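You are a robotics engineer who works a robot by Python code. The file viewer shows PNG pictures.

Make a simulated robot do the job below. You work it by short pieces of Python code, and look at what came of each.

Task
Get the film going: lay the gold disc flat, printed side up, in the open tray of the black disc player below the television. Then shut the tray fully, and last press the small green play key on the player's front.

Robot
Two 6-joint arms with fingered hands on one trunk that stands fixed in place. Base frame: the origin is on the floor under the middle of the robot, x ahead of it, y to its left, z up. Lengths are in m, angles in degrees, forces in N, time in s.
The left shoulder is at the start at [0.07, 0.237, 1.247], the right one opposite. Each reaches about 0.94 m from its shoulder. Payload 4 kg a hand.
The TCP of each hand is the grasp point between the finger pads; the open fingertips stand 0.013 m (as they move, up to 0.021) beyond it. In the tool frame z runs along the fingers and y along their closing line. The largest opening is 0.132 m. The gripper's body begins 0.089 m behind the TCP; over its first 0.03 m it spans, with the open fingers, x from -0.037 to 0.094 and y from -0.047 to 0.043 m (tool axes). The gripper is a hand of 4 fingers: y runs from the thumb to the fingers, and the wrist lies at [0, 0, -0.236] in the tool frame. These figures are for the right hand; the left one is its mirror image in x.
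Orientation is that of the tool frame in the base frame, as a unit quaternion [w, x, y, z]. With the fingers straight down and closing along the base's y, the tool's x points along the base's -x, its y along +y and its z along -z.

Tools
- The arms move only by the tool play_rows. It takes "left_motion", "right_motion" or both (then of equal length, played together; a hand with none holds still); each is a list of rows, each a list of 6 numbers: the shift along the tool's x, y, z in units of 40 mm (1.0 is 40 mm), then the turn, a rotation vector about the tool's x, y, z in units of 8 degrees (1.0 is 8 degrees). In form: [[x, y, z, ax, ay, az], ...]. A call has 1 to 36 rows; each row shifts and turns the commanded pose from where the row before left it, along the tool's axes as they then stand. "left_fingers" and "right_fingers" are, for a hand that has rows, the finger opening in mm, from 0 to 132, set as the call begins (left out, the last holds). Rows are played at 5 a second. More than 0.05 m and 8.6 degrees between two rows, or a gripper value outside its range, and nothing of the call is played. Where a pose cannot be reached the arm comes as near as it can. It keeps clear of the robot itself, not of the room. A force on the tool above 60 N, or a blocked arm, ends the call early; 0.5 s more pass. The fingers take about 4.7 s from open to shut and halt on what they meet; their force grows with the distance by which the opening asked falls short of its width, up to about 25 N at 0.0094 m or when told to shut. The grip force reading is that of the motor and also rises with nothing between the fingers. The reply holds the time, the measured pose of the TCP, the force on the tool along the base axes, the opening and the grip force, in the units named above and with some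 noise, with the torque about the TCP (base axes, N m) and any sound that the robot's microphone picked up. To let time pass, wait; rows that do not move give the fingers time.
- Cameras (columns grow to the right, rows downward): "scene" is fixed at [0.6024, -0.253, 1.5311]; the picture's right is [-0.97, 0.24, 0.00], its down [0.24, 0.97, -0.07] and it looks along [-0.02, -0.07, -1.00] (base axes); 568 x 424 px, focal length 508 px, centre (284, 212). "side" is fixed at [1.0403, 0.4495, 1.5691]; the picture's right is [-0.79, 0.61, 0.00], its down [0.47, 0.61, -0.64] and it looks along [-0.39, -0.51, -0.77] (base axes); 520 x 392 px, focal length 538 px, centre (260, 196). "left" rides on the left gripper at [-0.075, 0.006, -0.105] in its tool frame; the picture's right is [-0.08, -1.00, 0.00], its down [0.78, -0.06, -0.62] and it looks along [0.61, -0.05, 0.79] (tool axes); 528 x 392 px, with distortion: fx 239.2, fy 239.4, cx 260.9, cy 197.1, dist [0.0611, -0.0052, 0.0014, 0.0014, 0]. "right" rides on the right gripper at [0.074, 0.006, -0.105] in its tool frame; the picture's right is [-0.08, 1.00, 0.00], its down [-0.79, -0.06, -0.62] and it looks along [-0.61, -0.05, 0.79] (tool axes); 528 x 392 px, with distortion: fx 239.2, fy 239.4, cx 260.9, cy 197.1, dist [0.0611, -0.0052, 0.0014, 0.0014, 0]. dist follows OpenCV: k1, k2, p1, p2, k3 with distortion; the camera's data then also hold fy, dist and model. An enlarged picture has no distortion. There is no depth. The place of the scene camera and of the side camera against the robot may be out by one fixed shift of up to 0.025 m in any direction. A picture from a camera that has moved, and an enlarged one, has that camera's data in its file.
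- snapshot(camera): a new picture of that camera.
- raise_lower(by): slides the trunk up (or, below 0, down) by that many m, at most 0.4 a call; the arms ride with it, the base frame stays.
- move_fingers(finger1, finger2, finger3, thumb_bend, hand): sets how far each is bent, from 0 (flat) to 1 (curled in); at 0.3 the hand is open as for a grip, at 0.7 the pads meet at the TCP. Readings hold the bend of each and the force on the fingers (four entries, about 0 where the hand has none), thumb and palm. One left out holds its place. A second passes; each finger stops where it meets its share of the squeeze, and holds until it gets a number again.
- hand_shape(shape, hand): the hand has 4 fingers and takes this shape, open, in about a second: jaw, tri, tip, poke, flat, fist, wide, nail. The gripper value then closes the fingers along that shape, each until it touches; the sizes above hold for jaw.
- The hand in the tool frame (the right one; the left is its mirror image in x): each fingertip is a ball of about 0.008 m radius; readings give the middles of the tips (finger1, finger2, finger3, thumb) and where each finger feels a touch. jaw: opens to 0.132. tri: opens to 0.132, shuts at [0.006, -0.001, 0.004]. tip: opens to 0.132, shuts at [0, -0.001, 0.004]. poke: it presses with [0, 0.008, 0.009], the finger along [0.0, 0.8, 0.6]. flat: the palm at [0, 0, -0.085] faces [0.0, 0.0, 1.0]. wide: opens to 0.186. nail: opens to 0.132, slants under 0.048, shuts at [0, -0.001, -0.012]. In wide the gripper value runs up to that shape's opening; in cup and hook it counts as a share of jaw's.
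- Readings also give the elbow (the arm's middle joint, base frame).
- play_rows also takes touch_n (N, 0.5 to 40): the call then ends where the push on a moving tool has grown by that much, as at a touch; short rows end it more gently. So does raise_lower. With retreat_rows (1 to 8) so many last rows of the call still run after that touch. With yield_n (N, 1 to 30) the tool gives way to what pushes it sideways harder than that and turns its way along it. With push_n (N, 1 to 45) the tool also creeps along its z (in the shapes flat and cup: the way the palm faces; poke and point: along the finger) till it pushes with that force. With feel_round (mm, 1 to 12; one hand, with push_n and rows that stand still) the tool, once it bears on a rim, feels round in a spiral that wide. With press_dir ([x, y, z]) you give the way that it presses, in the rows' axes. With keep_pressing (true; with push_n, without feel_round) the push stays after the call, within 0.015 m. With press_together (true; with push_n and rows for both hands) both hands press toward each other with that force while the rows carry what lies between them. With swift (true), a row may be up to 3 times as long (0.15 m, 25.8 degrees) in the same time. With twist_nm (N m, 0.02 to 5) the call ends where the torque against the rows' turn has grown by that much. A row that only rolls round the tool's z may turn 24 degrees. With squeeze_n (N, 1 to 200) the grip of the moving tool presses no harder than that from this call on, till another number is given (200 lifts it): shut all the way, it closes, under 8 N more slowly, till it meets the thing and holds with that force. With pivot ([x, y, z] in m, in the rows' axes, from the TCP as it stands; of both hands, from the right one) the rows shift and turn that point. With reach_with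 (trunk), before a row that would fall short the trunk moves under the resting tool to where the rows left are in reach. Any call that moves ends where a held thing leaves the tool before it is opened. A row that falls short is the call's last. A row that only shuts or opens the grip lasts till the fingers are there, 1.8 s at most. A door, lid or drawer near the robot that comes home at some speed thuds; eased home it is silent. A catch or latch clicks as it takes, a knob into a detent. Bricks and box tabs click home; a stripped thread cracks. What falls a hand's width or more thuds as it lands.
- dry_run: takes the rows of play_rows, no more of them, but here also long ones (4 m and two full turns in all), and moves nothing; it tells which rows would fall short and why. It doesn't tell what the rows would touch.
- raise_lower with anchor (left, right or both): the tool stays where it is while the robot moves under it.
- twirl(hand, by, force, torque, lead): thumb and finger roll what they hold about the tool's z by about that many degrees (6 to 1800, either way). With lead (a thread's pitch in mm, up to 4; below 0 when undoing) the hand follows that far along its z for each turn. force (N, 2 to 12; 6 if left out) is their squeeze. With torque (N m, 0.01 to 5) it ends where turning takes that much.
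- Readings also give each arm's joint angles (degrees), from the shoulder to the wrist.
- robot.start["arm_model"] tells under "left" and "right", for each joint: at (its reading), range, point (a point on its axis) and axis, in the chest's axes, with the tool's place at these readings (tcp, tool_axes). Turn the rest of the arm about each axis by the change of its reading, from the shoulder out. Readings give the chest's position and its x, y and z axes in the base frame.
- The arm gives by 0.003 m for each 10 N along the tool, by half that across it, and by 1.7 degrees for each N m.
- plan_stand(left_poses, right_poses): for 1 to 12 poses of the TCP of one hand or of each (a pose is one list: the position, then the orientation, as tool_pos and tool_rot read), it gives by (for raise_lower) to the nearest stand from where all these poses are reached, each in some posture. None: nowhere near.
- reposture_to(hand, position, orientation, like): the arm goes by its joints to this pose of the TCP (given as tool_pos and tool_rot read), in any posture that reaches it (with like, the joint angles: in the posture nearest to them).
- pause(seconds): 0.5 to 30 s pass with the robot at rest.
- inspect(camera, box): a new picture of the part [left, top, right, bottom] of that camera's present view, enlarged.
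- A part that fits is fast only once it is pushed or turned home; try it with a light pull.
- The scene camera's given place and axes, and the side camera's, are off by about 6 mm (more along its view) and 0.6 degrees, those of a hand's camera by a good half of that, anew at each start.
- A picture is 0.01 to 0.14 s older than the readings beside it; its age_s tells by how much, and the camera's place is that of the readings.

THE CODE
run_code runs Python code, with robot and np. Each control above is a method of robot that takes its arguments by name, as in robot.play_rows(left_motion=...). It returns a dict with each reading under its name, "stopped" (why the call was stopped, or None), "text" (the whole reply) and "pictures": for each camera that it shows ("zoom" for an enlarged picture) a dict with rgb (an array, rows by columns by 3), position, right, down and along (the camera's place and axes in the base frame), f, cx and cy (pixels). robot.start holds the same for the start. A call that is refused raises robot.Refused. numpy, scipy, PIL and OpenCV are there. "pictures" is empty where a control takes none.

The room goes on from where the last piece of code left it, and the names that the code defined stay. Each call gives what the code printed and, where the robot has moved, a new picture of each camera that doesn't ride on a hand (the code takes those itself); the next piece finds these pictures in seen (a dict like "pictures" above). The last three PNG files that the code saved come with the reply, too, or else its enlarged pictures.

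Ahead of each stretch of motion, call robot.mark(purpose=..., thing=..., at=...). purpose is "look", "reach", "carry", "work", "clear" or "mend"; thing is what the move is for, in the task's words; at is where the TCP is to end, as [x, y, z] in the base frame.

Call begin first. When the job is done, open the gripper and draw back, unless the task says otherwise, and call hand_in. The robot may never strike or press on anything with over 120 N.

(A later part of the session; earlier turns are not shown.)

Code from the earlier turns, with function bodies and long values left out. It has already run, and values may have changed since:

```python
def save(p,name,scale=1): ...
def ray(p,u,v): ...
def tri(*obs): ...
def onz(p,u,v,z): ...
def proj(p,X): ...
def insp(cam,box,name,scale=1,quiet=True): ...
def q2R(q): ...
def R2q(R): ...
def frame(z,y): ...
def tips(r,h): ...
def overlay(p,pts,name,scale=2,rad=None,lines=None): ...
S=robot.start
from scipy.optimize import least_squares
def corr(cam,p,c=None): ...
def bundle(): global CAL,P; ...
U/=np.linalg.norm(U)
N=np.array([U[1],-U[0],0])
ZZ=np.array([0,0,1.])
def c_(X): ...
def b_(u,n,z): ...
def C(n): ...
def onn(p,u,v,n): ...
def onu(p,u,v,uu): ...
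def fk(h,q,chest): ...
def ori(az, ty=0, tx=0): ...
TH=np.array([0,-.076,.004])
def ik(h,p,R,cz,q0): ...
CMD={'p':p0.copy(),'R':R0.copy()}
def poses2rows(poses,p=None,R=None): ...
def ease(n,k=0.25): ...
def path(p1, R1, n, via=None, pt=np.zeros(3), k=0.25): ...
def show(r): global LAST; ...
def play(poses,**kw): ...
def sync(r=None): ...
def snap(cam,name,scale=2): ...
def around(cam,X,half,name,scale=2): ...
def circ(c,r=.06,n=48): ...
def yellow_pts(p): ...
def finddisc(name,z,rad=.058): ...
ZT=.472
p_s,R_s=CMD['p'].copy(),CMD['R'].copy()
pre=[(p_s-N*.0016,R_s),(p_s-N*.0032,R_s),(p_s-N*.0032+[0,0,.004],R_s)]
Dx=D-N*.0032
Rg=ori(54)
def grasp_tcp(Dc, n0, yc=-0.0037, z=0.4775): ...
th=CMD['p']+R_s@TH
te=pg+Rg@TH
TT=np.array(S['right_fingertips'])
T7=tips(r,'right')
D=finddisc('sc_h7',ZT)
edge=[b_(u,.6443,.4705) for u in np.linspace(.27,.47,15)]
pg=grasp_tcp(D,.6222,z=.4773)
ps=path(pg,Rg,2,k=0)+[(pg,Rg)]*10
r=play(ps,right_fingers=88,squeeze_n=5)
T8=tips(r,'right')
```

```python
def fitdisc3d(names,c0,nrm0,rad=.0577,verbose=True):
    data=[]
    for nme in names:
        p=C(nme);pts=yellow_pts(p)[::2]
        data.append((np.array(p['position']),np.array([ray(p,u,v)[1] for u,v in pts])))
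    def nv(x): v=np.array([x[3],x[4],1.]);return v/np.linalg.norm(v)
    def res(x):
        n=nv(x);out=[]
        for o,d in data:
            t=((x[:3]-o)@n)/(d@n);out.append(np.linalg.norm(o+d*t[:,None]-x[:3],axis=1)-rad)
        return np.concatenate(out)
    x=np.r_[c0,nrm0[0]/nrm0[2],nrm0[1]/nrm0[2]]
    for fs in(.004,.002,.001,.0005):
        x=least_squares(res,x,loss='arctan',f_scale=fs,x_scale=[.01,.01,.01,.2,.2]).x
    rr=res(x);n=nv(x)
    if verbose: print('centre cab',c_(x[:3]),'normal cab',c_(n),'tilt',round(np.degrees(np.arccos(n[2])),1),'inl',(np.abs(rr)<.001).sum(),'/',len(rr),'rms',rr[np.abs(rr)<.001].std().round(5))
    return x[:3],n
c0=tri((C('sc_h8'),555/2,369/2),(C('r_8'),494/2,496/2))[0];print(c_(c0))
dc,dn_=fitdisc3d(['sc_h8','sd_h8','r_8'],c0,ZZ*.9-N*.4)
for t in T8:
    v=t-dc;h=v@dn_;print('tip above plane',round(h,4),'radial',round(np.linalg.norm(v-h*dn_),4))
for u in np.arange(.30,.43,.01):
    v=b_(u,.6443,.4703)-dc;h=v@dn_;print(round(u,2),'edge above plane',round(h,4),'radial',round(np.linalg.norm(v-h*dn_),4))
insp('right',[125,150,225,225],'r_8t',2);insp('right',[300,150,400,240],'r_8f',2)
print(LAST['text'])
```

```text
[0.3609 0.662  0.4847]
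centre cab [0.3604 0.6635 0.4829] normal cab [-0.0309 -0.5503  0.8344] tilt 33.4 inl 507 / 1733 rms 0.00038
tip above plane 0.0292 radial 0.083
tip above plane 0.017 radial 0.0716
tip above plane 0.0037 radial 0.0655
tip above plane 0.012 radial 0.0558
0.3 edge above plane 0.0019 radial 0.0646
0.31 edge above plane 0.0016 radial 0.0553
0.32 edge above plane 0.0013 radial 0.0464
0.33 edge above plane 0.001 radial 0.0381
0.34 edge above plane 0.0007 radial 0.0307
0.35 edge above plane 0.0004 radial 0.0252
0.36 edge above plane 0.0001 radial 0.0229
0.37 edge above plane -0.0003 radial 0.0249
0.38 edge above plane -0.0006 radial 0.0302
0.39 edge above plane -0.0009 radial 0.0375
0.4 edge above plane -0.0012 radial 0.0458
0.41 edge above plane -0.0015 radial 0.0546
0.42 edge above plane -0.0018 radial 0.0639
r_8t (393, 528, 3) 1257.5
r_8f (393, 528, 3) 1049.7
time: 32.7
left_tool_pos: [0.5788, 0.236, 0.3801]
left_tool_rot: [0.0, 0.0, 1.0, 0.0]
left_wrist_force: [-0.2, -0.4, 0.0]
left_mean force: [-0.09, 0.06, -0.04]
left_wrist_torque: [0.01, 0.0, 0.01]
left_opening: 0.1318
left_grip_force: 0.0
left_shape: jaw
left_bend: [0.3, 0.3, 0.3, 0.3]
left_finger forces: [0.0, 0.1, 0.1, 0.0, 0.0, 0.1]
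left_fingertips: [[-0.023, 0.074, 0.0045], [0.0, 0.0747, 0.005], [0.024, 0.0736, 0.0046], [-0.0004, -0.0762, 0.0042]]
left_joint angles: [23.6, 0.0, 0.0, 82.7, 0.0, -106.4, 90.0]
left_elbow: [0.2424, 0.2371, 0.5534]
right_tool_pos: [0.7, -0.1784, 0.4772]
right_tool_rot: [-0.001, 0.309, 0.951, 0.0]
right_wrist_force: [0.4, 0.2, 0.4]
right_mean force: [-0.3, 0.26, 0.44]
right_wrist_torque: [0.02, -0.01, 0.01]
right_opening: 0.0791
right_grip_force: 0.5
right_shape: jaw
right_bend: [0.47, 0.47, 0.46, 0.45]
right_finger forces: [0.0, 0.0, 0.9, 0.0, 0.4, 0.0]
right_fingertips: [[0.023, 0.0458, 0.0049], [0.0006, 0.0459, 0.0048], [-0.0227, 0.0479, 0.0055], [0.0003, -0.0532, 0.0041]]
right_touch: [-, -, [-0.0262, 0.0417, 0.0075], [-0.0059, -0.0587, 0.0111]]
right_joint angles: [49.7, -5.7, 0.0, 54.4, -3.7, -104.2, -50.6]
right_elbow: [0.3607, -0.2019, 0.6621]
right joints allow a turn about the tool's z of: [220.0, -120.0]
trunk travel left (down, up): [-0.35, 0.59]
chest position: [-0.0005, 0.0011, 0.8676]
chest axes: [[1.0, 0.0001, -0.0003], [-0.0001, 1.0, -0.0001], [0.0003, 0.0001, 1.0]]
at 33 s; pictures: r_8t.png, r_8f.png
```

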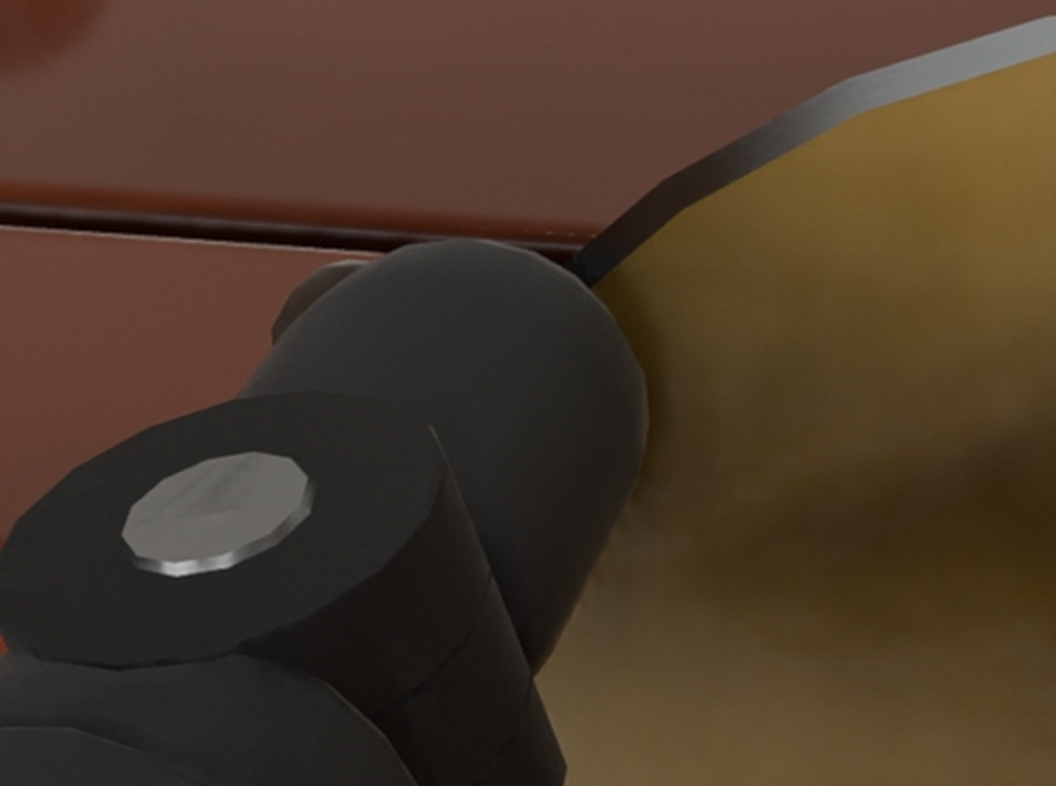

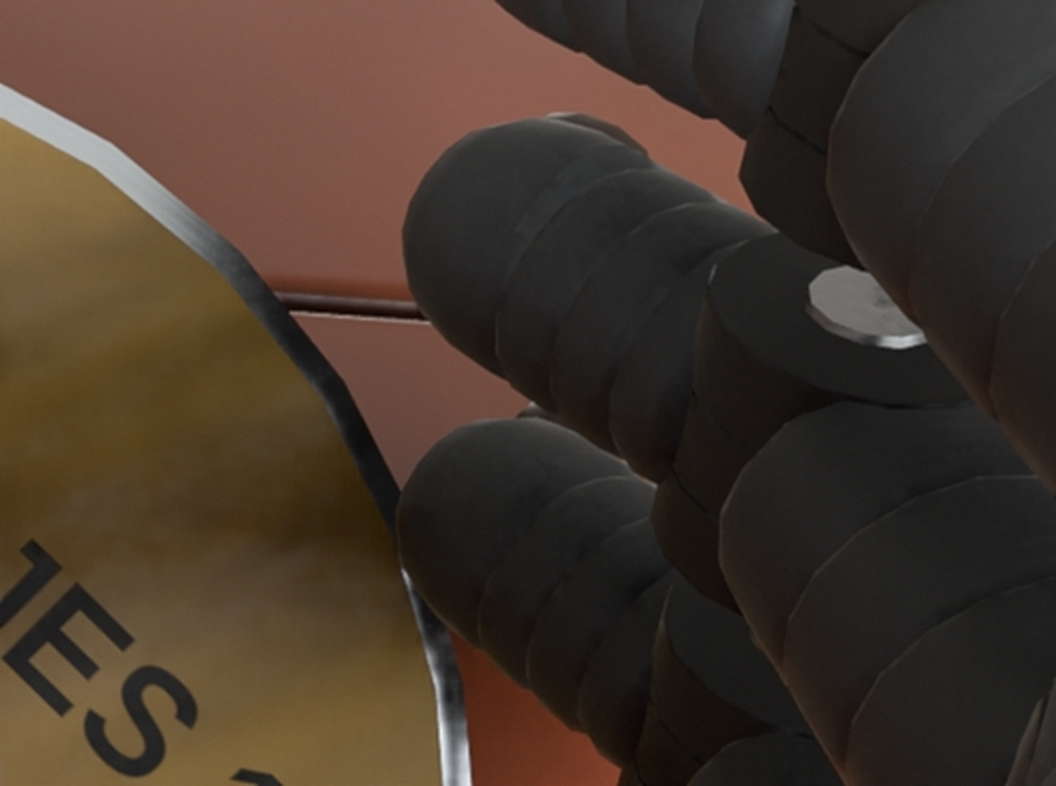

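```python
ps=[(CMD['p']+[0,0,dz],Rg) for dz in (.001,.002,.003,.004,.005,.006,.0075,.010,.013)]
robot.mark(purpose='mend',thing='gold disc',at=[float(x) for x in ps[-1][0]])
r=play(ps)
print(r['right_fingertips'])
T9=tips(r,'right')
around('scene',Dx,60,'sc_h9');around('side',Dx,55,'sd_h9');snap('right','r_9')
D=finddisc('sc_h9',ZT);finddisc('sd_h9',ZT);Dr=finddisc('r_9',ZT)
dc,dn_=fitdisc3d(['sc_h9','sd_h9','r_9'],D,ZZ)
```

```text
t 34.7 stopped stopped in row 9 (right hand): the held thing left the tool; the commanded pose is now the measured one
 tcp [ 0.7006 -0.1772  0.4877] cab [0.3696 0.621  0.4877] err [-0.0002  0.0015 -0.0026] rot err [ 0.04  0.11 -0.  ]
 F [0.2, -0.5, -0.3] T [0.01, 0.01, -0.01] open 0.0856 grip 0.1 ff [0.0, 0.0, 0.1, 0.0, 0.1, 0.0] bend [0.44, 0.44, 0.44, 0.45]
 q [50.1, -5.8, 0.0, 55.5, -3.8, -105.8, -50.6] chest [-0.0005, 0.0011, 0.8676] left [0.5788, 0.236, 0.3801]
 tips cab [[0.4176, 0.5906, 0.4822], [0.4206, 0.6131, 0.4821], [0.4249, 0.6347, 0.4831], [0.317, 0.629, 0.4836]]
 extra {"right joints allow a turn about the tool's z of": [220.0, -120.0], 'stopped in row 9 (right hand)': 'the held thing left the tool; the commanded pose is now the measured one'}
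[[0.0226, 0.0522, 0.0055], [-0.0001, 0.0517, 0.0056], [-0.0221, 0.0525, 0.0045], [0.0003, -0.0532, 0.0041]]
sc_h9 (424, 568, 3) 2390.7
sd_h9 (392, 520, 3) 2543.3
sc_h9 disc cab [0.3613 0.6694 0.472 ] r 0.0567 n 208
sd_h9 disc cab [0.3608 0.6695 0.472 ] r 0.0573 n 169
r_9 disc cab [0.362  0.6678 0.472 ] r 0.0571 n 173
centre cab [0.3612 0.6684 0.4715] normal cab [-0.0157  0.0057  0.9999] tilt 1.0 inl 444 / 1578 rms 0.00043
at 35 s; pictures: scene, side, sc_h9.png, sd_h9.png, r_9.png
```

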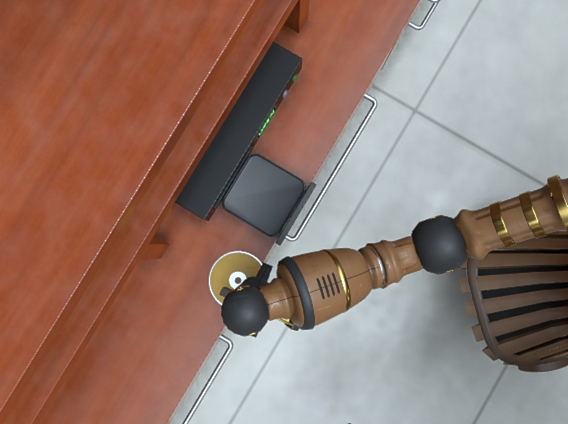

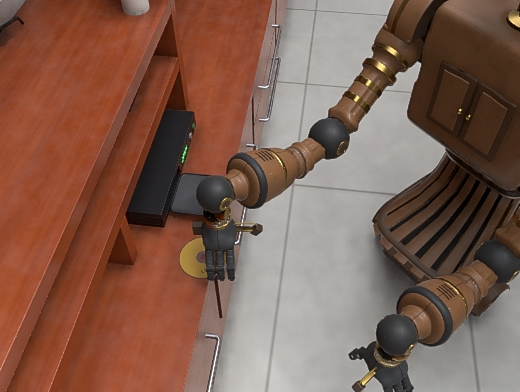

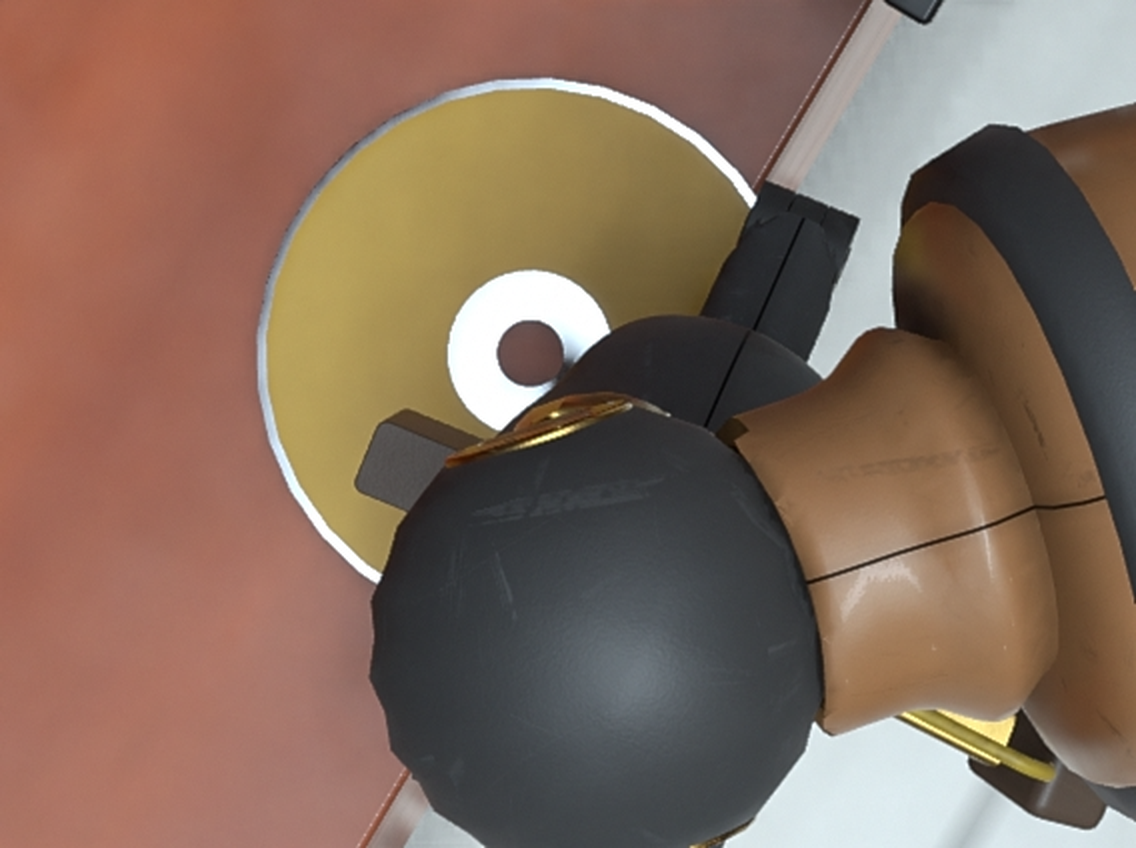

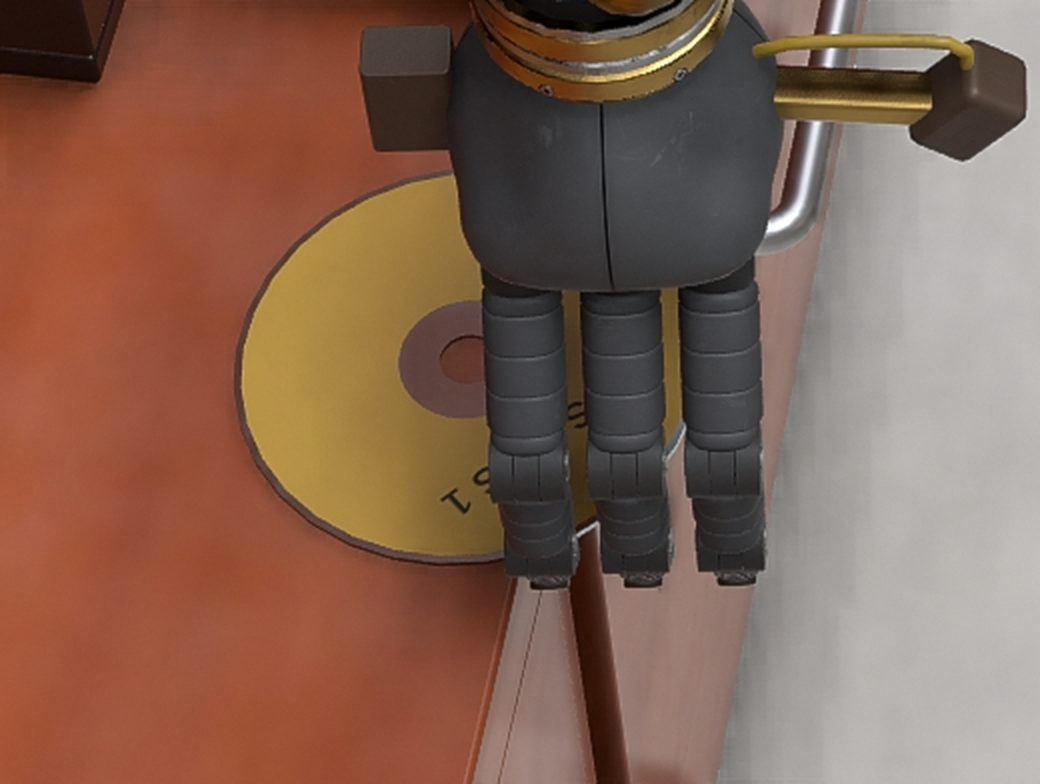

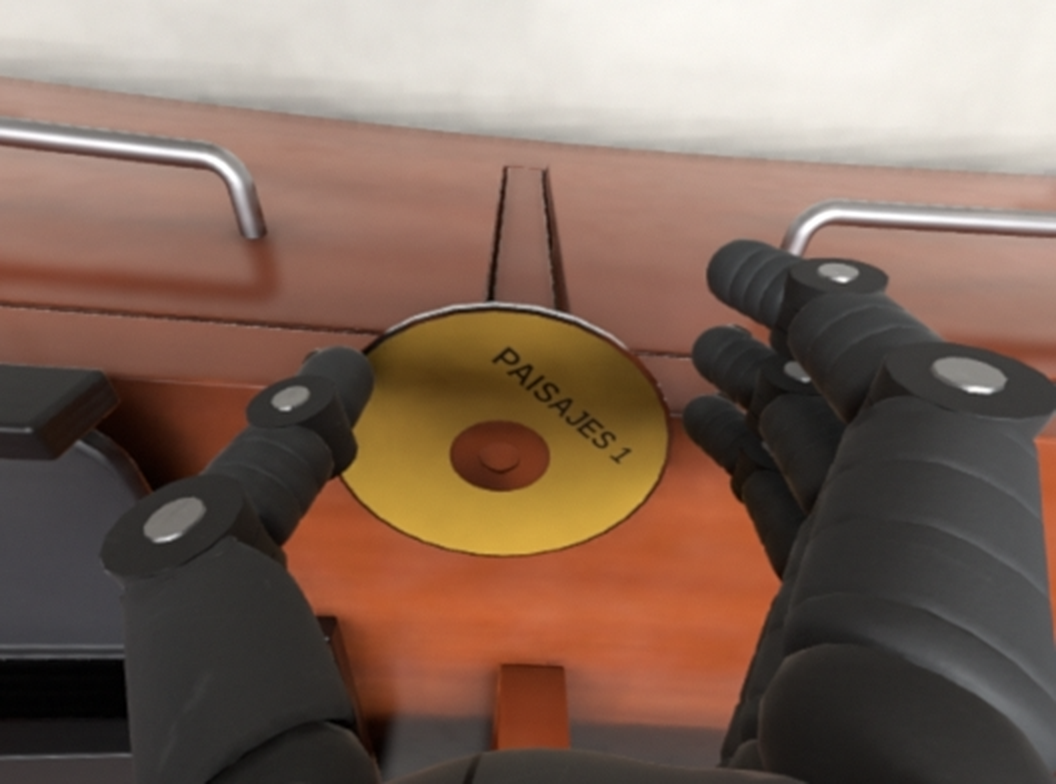

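```python
sync()
R3=ori(75,3,-5)
cD=c_(D);tg=b_(cD[0]-.018,cD[1]+.010,.4803)
th=CMD['p']+CMD['R']@TH
ps=path(tg,R3,11,via=[th+[0,0,.012],tg+[0,0,.016]],pt=TH,k=.35)
robot.mark(purpose='mend',thing='gold disc',at=[float(x) for x in ps[-1][0]-.018*N])
r=play(ps,right_fingers=132)
around('scene',D,55,'sc_h10');D=finddisc('sc_h10',ZT)
if r['stopped'] is None:
    dn=c_(D)[1]-.6520
    ps=[(CMD['p']+[0,0,-.001],R3)]
    p_s=CMD['p'].copy();CMD['p']=ps[0][0]
    ps+=path(tg-dn*N+[0,0,-.0012],R3,7,pt=TH,k=.45);CMD['p']=p_s
    r=play(ps,push_n=2.0,press_dir=[float(x) for x in R3.T@-ZZ])
around('scene',D,55,'sc_h10');around('side',D,55,'sd_h10');snap('right','r_10')
D=finddisc('sc_h10',ZT);finddisc('sd_h10',ZT);finddisc('r_10',ZT)
```

```text
t 37.3 stopped None
 tcp [ 0.7423 -0.1641  0.4798] cab [0.4083 0.6413 0.4798] err [-0.0005 -0.0006  0.0021] rot err [0.19 0.   0.02]
 F [0.4, 0.1, -0.5] T [-0.01, -0.01, 0.02] open 0.1306 grip 0.0 ff [0.1, 0.1, 0.1, 0.0, 0.0, 0.0] bend [0.3, 0.3, 0.3, 0.31]
 q [61.2, -8.2, 0.0, 32.2, -9.6, -92.7, -68.5] chest [-0.0005, 0.0011, 0.8676] left [0.5789, 0.236, 0.3801]
 tips cab [[0.4602, 0.5852, 0.4668], [0.4721, 0.6053, 0.4693], [0.4832, 0.6255, 0.4703], [0.3436, 0.6787, 0.4828]]
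 extra {"right joints allow a turn about the tool's z of": [240.0, -100.0]}
sc_h10 (424, 568, 3) 2620.4
sc_h10 disc cab [0.3613 0.6691 0.472 ] r 0.057 n 303
t 39.2 stopped None
 tcp [ 0.7314 -0.1518  0.4762] cab [0.4093 0.6249 0.4762] err [ 0.0007 -0.0004 -0.0003] rot err [-0.27  0.06  0.01]
 F [0.3, -0.8, 3.1] T [-0.13, 0.04, 0.04] open 0.1315 grip 0.1 ff [0.0, 0.0, 0.0, 0.1, 2.0, 0.1] bend [0.3, 0.3, 0.3, 0.29]
 q [57.5, -9.6, 0.0, 38.6, -11.1, -95.7, -68.2] chest [-0.0006, 0.0011, 0.8676] left [0.5788, 0.236, 0.3801]
 tips cab [[0.4611, 0.5688, 0.4626], [0.4731, 0.5889, 0.4652], [0.4841, 0.6091, 0.4661], [0.3422, 0.6639, 0.4792]]
 extra {'right_touch': [None, None, None, [0.0001, -0.076, 0.0117]], "right joints allow a turn about the tool's z of": [240.0, -100.0]}
sc_h10 (424, 568, 3) 2620.4
sd_h10 (392, 520, 3) 2545.7
sc_h10 disc cab [0.36   0.6546 0.472 ] r 0.057 n 332
sd_h10 disc cab [0.3592 0.655  0.472 ] r 0.0574 n 148
r_10 disc cab [0.3604 0.6539 0.472 ] r 0.0574 n 245
at 39 s; pictures: scene, side, sc_h10.png, sd_h10.png, r_10.png
```

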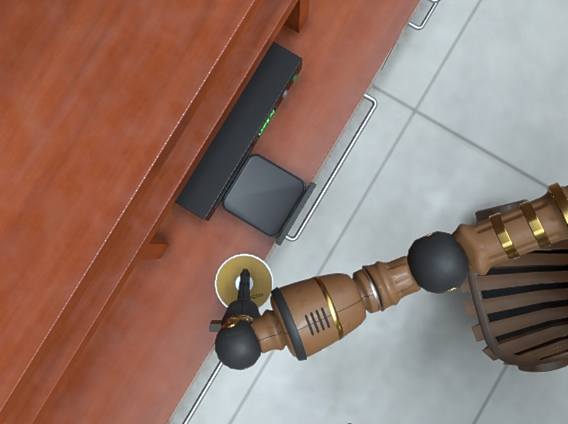

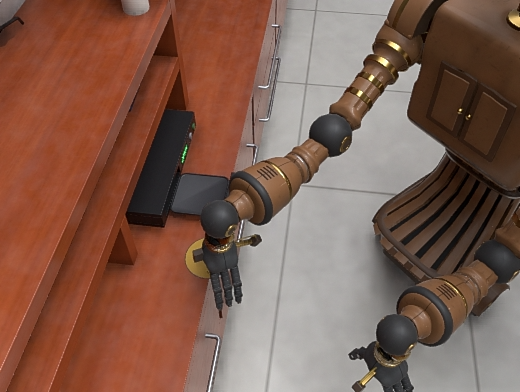

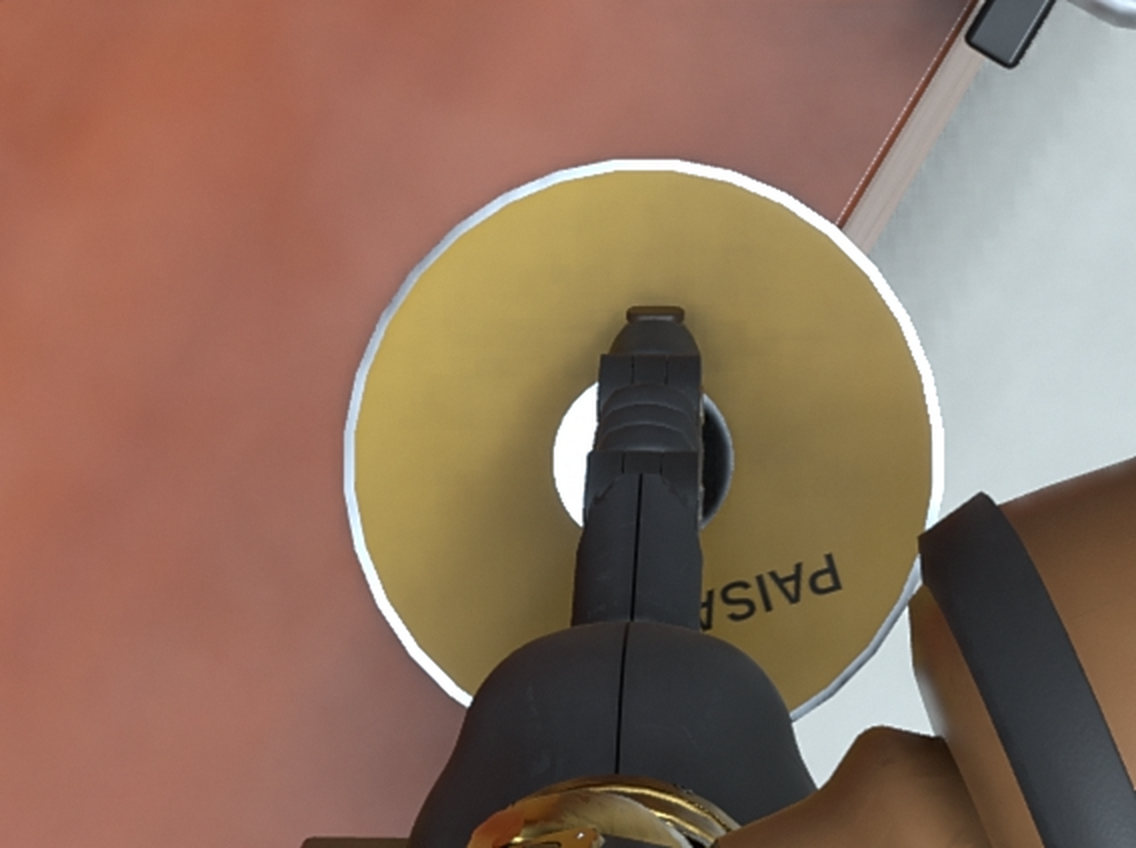

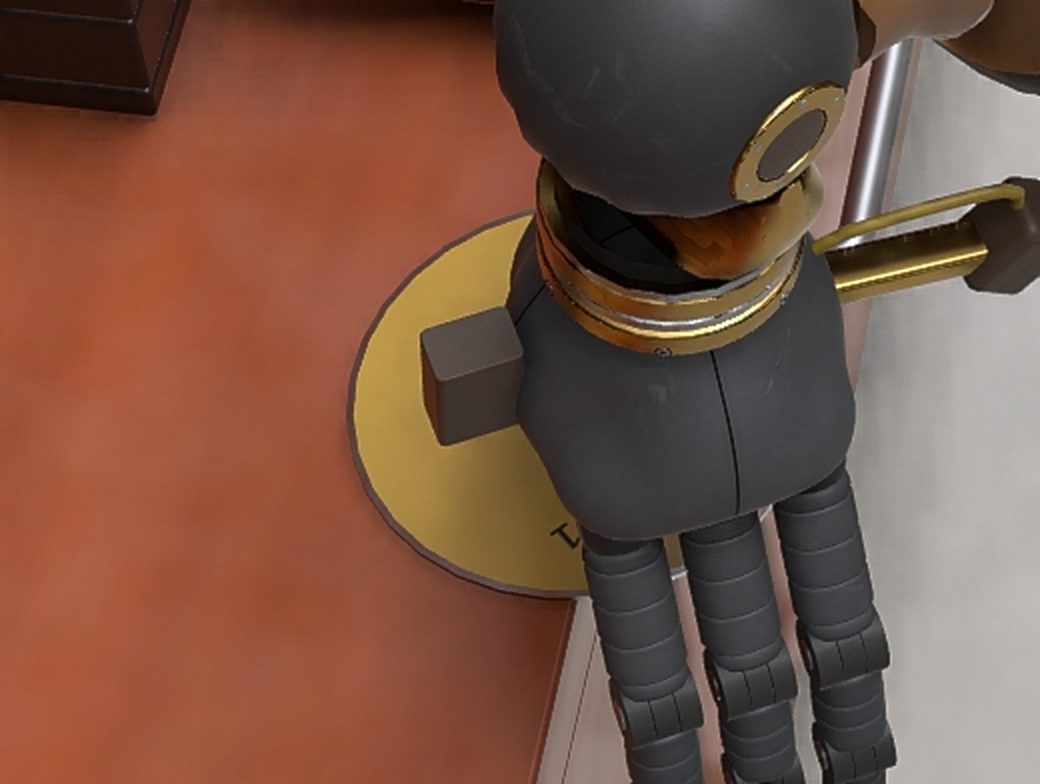

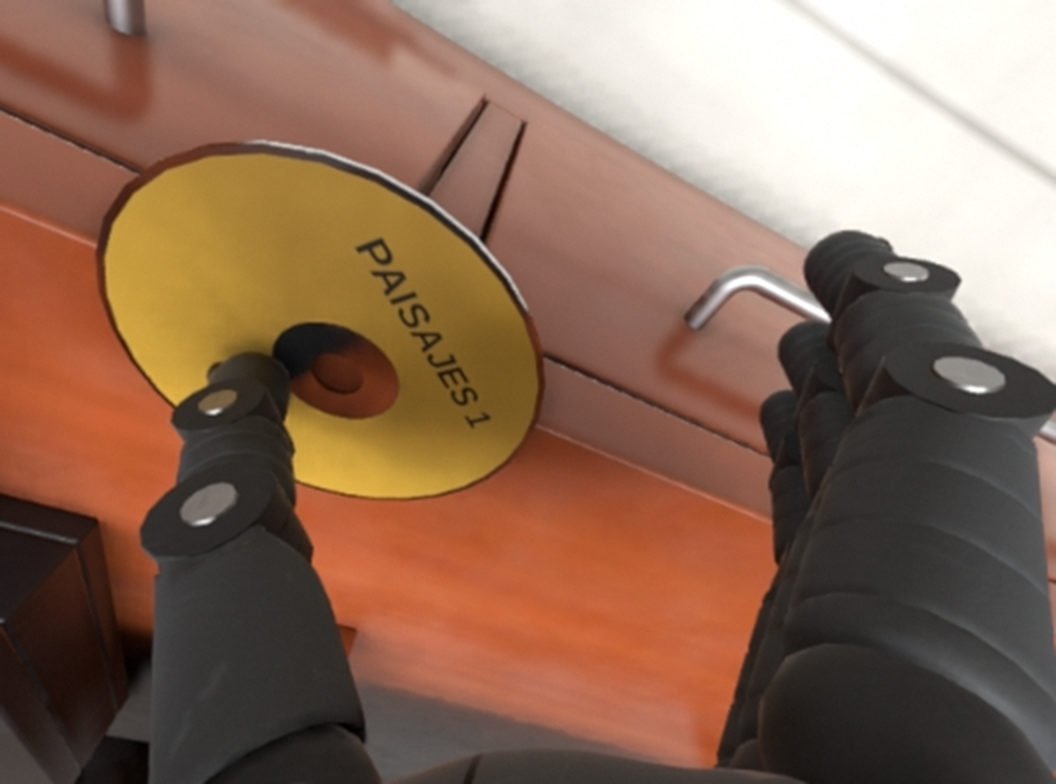

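```python
CMD['p'][2]=LAST['right_tool_pos'][2]
p_s,R_s=CMD['p'].copy(),CMD['R'].copy()
pre=[(p_s-N*.0013,R_s),(p_s-N*.0026,R_s),(p_s-N*.0026+[0,0,.004],R_s)]
Dx=D-N*.0026
pg=grasp_tcp(Dx,.6185,z=.4700)
CMD['p'],CMD['R']=pre[-1]
th=CMD['p']+R_s@TH;te=pg+Rg@TH
ps=pre+path(te,Rg,13,via=[th+[0,0,.016],te+[0,0,.050]-U*.002],pt=TH,k=.3)
CMD['p'],CMD['R']=p_s,R_s
def clr(ps,Dx):
    out=[]
    for p,R in ps:
        W=TT@R.T+p;rad=np.linalg.norm((W-Dx)[:,:2],axis=1)
        dd=np.hypot(np.maximum(rad-.06,0),W[:,2]-.4705);de=np.hypot(np.maximum(.6443-W@N,0),np.maximum(W[:,2]-.470,0))
        out.append((dd.min().round(4),de.min().round(4)))
    return np.array(out)
cl=clr(ps[3:],Dx);print(cl.T)
t=robot.dry_run(right_motion=poses2rows(ps))['text'];print(t)
assert t.startswith('every') and cl.min()>.0125
robot.mark(purpose='reach',thing='gold disc',at=[float(x) for x in pg])
r=play(ps)
around('scene',Dx,60,'sc_h11');around('side',Dx,55,'sd_h11');snap('right','r_11')
D=finddisc('sc_h11',ZT);finddisc('sd_h11',ZT);Dr=finddisc('r_11',ZT)
```

```text
[[0.0138 0.0163 0.0199 0.0238 0.0269 0.0286 0.0286 0.0266 0.024  0.0215
  0.0198 0.0191 0.0194]
 [0.0143 0.0168 0.0204 0.0243 0.0274 0.0291 0.0292 0.0277 0.0244 0.0195
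  0.0154 0.0143 0.0143]]
every row is in reach
right fingertips at the last pose, as now bent (base frame): [[0.716, -0.111, 0.465], [0.734, -0.125, 0.465], [0.753, -0.138, 0.465], [0.645, -0.247, 0.466]]
t 42.7 stopped None
 tcp [ 0.6913 -0.1833  0.4691] cab [0.3587 0.6187 0.4691] err [ 0.0003 -0.     -0.0009] rot err [-0.07 -0.22  0.11]
 F [0.4, 0.7, -0.1] T [0.0, -0.03, -0.02] open 0.1309 grip 0.1 ff [0.1, 0.0, 0.0, 0.0, 0.1, 0.0] bend [0.3, 0.3, 0.3, 0.3]
 q [47.0, -5.4, 0.0, 58.1, -4.0, -104.9, -51.3] chest [-0.0005, 0.0011, 0.8676] left [0.5788, 0.236, 0.3801]
 tips cab [[0.4279, 0.5844, 0.4635], [0.4317, 0.6076, 0.4649], [0.4348, 0.6304, 0.4647], [0.2849, 0.63, 0.4664]]
 extra {"right joints allow a turn about the tool's z of": [220.0, -120.0]}
sc_h11 (424, 568, 3) 2390.7
sd_h11 (392, 520, 3) 2545.7
sc_h11 disc cab [0.3618 0.6508 0.472 ] r 0.0566 n 188
sd_h11 disc cab [0.3613 0.6508 0.472 ] r 0.0573 n 140
r_11 disc cab [0.3623 0.6528 0.472 ] r 0.0587 n 227
at 43 s; pictures: scene, side, sc_h11.png, sd_h11.png, r_11.png
```

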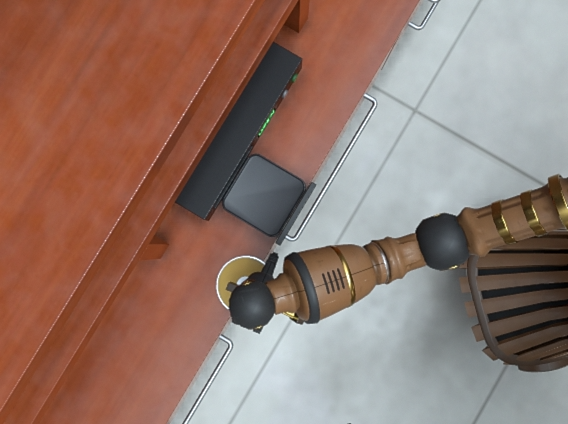

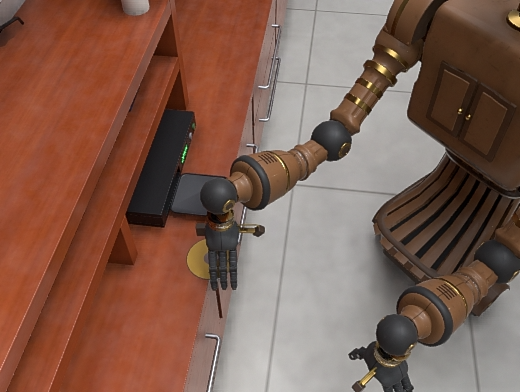

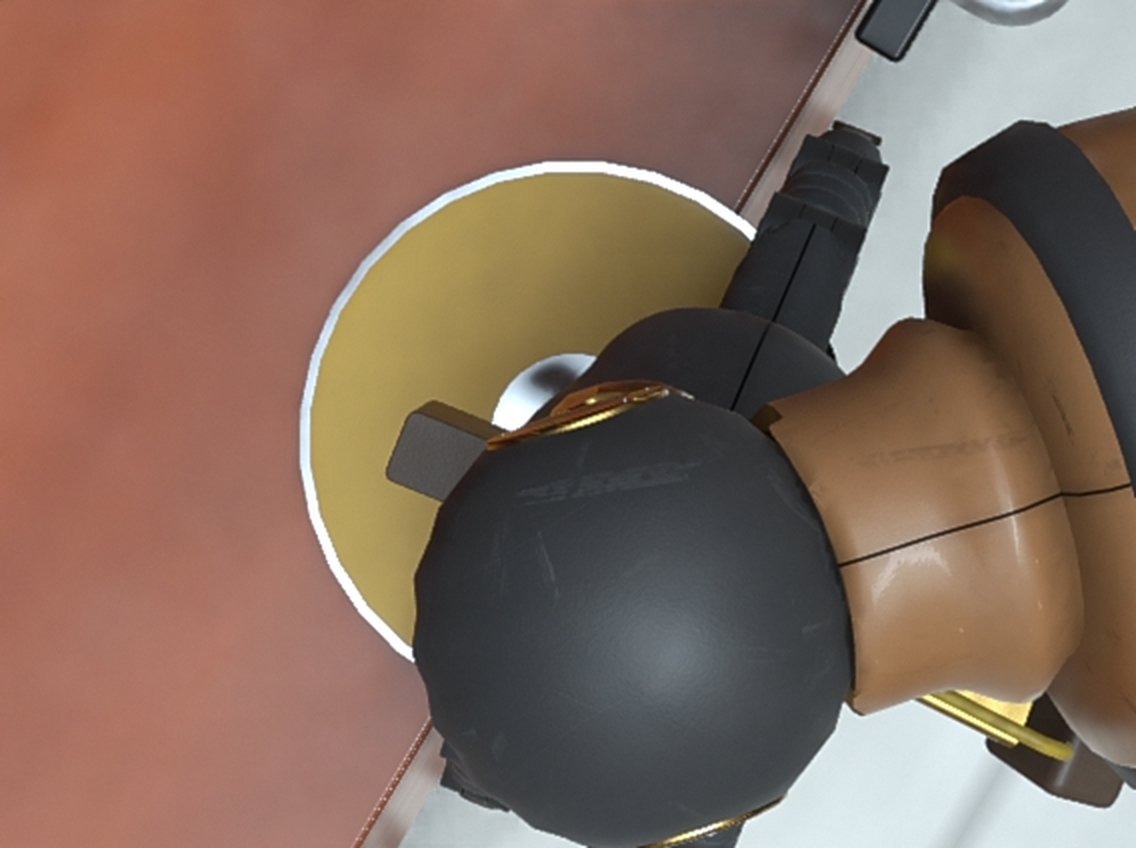

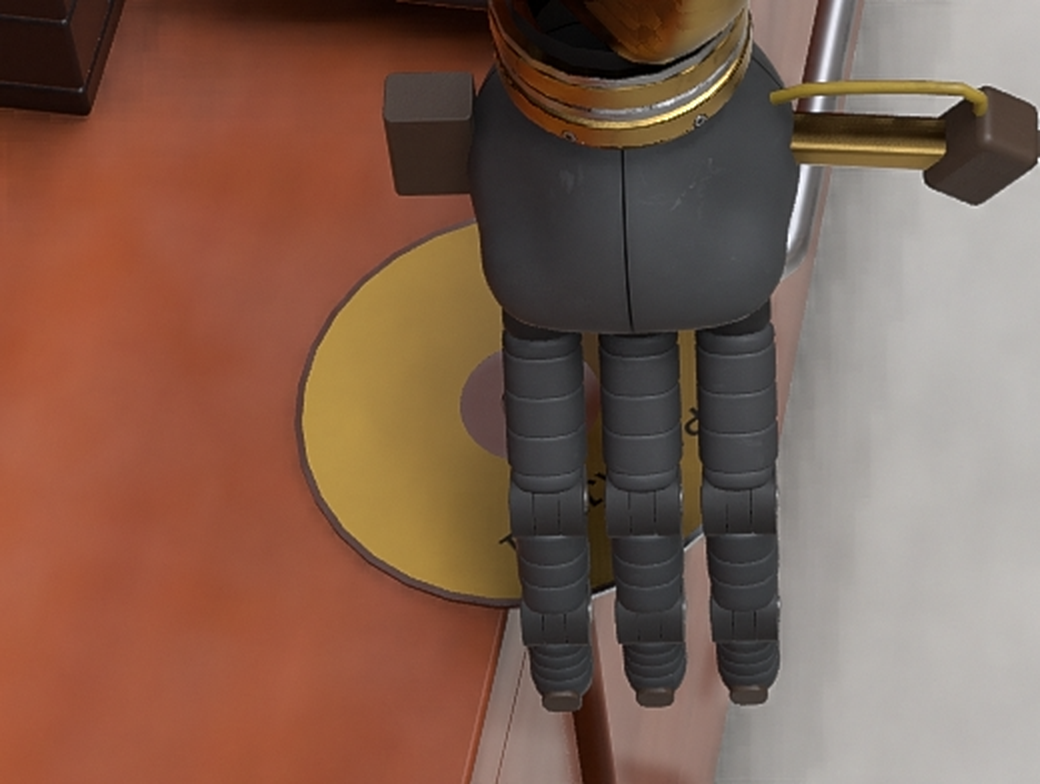

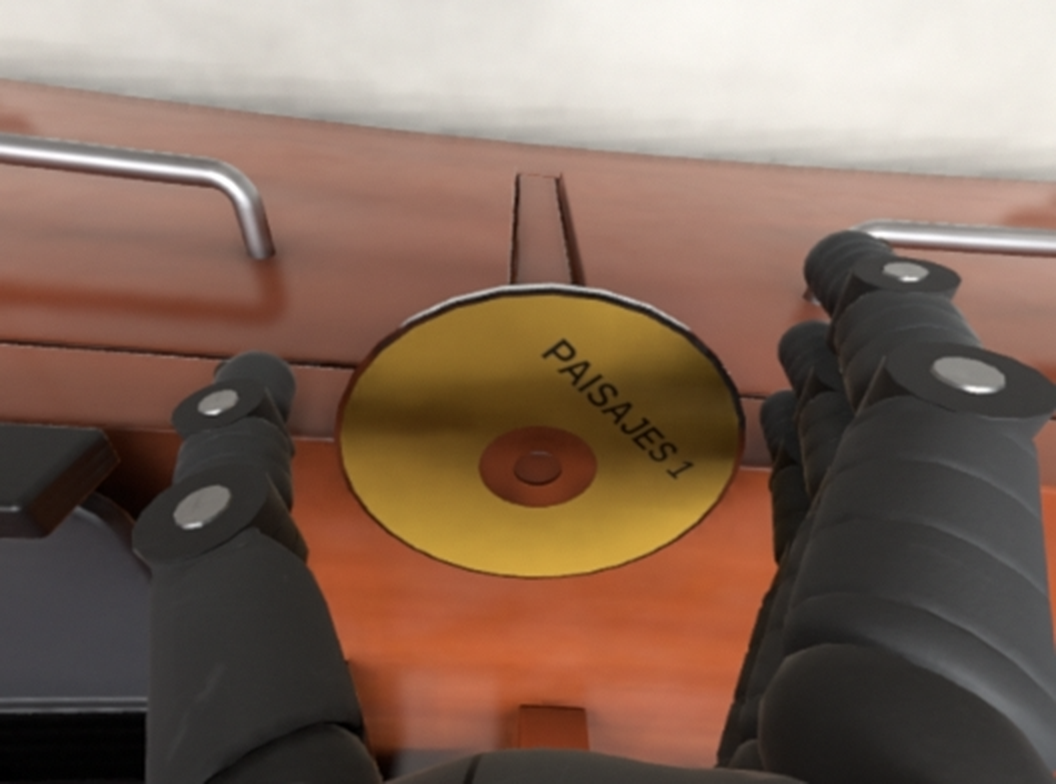

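```python
CMD['p']=np.array(LAST['right_tool_pos'])
pg=grasp_tcp(D,.6228,z=.4688);print(pg-CMD['p'])
ps=path(pg,Rg,2,k=0)+[(pg,Rg)]*7
r=play(ps,right_fingers=105,squeeze_n=4)
print(r['right_fingertips'])
around('scene',Dx,60,'sc_h12');around('side',Dx,55,'sd_h12');snap('right','r_12')
dc,dn_=fitdisc3d(['sc_h12','sd_h12','r_12'],D,ZZ)
```

```text
[ 0.0046 -0.0011 -0.0003]
t 45.0 stopped None
 tcp [ 0.6954 -0.1865  0.4688] cab [0.3593 0.6239 0.4688] err [-0.0005 -0.0021  0.    ] rot err [-0.07 -0.22  0.11]
 F [-0.2, -0.3, -0.2] T [0.01, -0.01, 0.02] open 0.1041 grip 1.5 ff [0.1, 0.1, 1.9, 0.1, 2.1, 0.0] bend [0.39, 0.4, 0.37, 0.38]
 q [48.0, -5.2, 0.0, 56.2, -3.8, -104.0, -51.3] chest [-0.0005, 0.0011, 0.8676] left [0.5788, 0.236, 0.3801]
 tips cab [[0.4146, 0.5922, 0.4637], [0.4168, 0.6146, 0.4635], [0.4251, 0.6373, 0.4644], [0.2983, 0.6329, 0.4646]]
 extra {'left_mean force': [-0.11, -0.17, 0.2], 'right_mean force': [0.12, 0.04, 0.15], 'right_touch': [None, None, [-0.0246, 0.0581, -0.0022], [-0.0032, -0.0537, -0.0025]], "right joints allow a turn about the tool's z of": [220.0, -120.0]}
[[0.0226, 0.0596, 0.0051], [0.0002, 0.0582, 0.0054], [-0.0236, 0.0629, 0.0046], [0.0008, -0.0617, 0.0041]]
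sc_h12 (424, 568, 3) 2390.7
sd_h12 (392, 520, 3) 2545.7
centre cab [0.3632 0.6537 0.4747] normal cab [-0.012   0.0197  0.9997] tilt 1.3 inl 467 / 1638 rms 0.00036
at 45 s; pictures: scene, side, sc_h12.png, sd_h12.png, r_12.png
```

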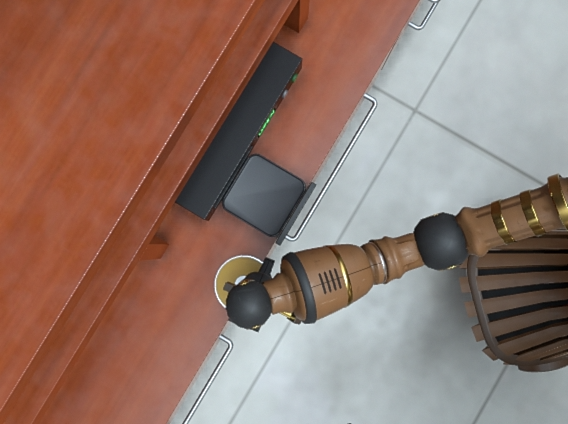

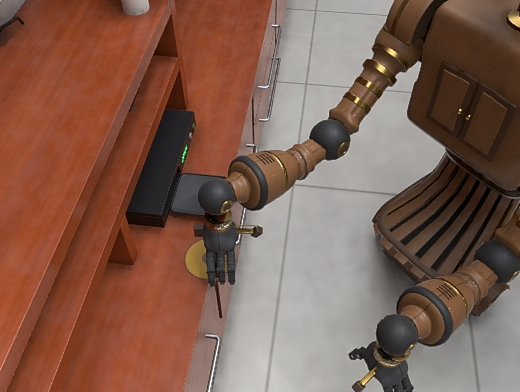

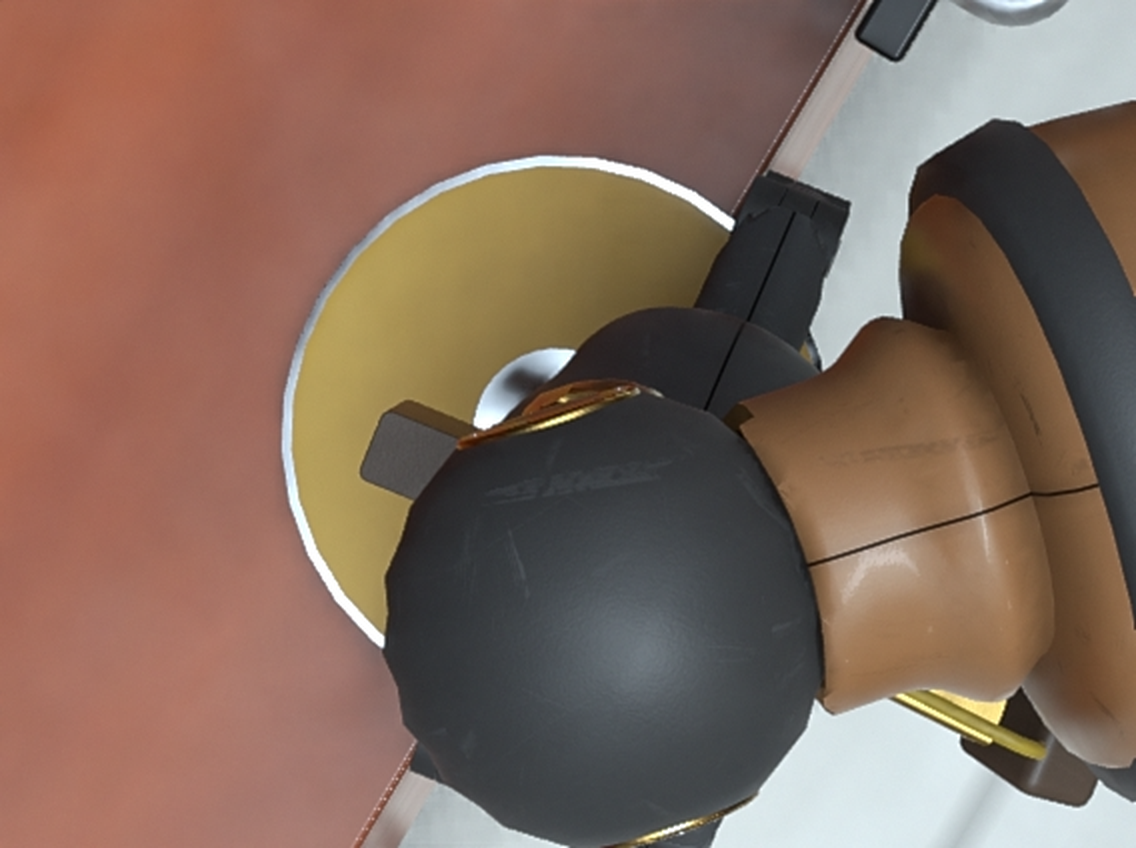

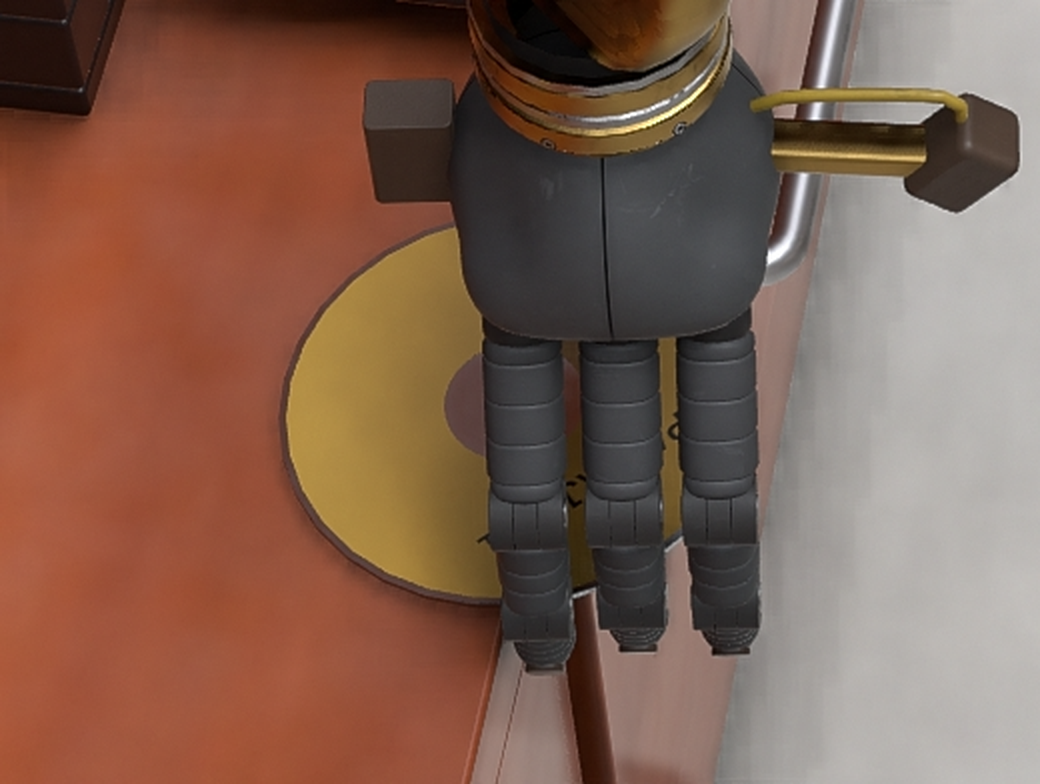

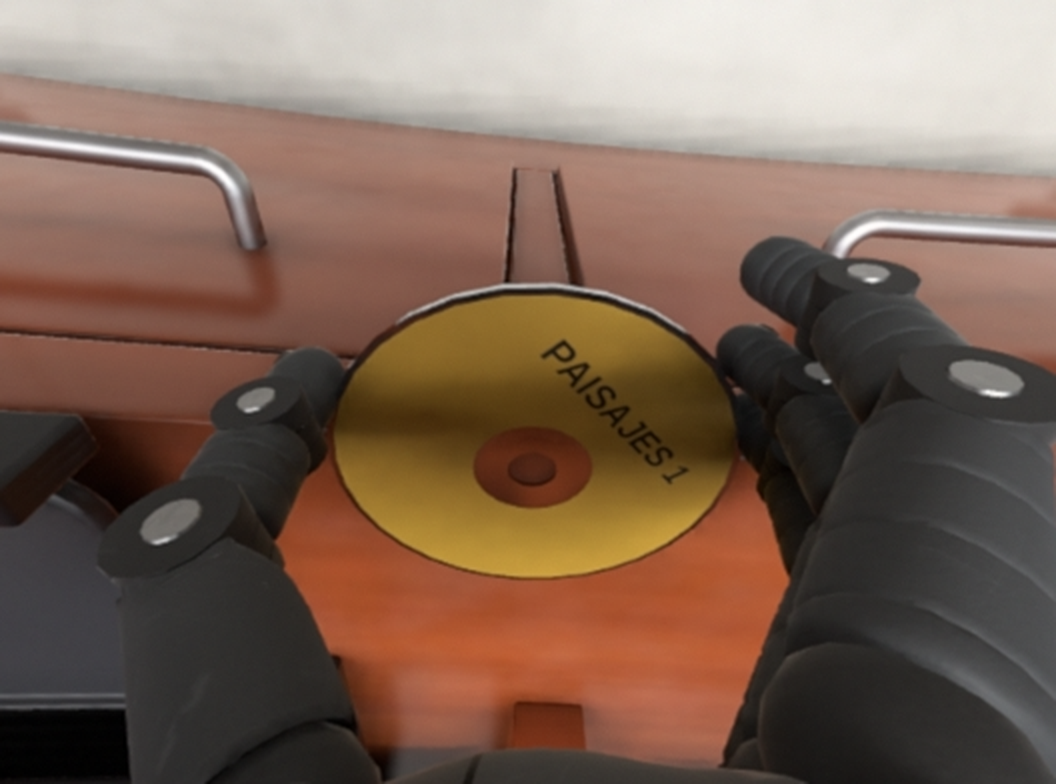

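```python
r=play([(CMD['p'],Rg)]*5,right_fingers=95,squeeze_n=4)
print(r['right_fingertips'])
around('scene',Dx,60,'sc_h13');around('side',Dx,55,'sd_h13');snap('right','r_13')
dc,dn_=fitdisc3d(['sc_h13','sd_h13','r_13'],dc,ZZ)
```

```text
t 46.1 stopped None
 tcp [ 0.6954 -0.1864  0.4689] cab [0.3594 0.6238 0.4689] err [-0.0005 -0.002   0.0001] rot err [-0.07 -0.22  0.11]
 F [-0.4, -0.8, 0.1] T [-0.03, -0.01, 0.0] open 0.1024 grip 4.0 ff [0.1, 0.0, 2.7, 0.0, 2.8, 0.0] bend [0.4, 0.41, 0.37, 0.39]
 q [48.0, -5.2, 0.0, 56.2, -3.8, -104.0, -51.3] chest [-0.0005, 0.0011, 0.8676] left [0.5788, 0.236, 0.3801]
 tips cab [[0.4133, 0.592, 0.4642], [0.4147, 0.6159, 0.4637], [0.4249, 0.6371, 0.4644], [0.3, 0.6335, 0.4649]]
 extra {'left_mean force': [0.01, 0.14, -0.17], 'right_mean force': [0.09, 0.07, 0.51], 'right_touch': [None, None, [-0.0233, 0.0581, -0.0026], [-0.002, -0.0542, -0.0011]], "right joints allow a turn about the tool's z of": [220.0, -120.0]}
[[0.023, 0.0583, 0.0047], [-0.0009, 0.0559, 0.0053], [-0.0234, 0.0626, 0.0047], [-0.0002, -0.0602, 0.0039]]
sc_h13 (424, 568, 3) 2390.7
sd_h13 (392, 520, 3) 2545.7
centre cab [0.3634 0.6543 0.4751] normal cab [-0.0154  0.0222  0.9996] tilt 1.6 inl 479 / 1642 rms 0.00035
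at 46 s; pictures: scene, side, sc_h13.png, sd_h13.png, r_13.png
```

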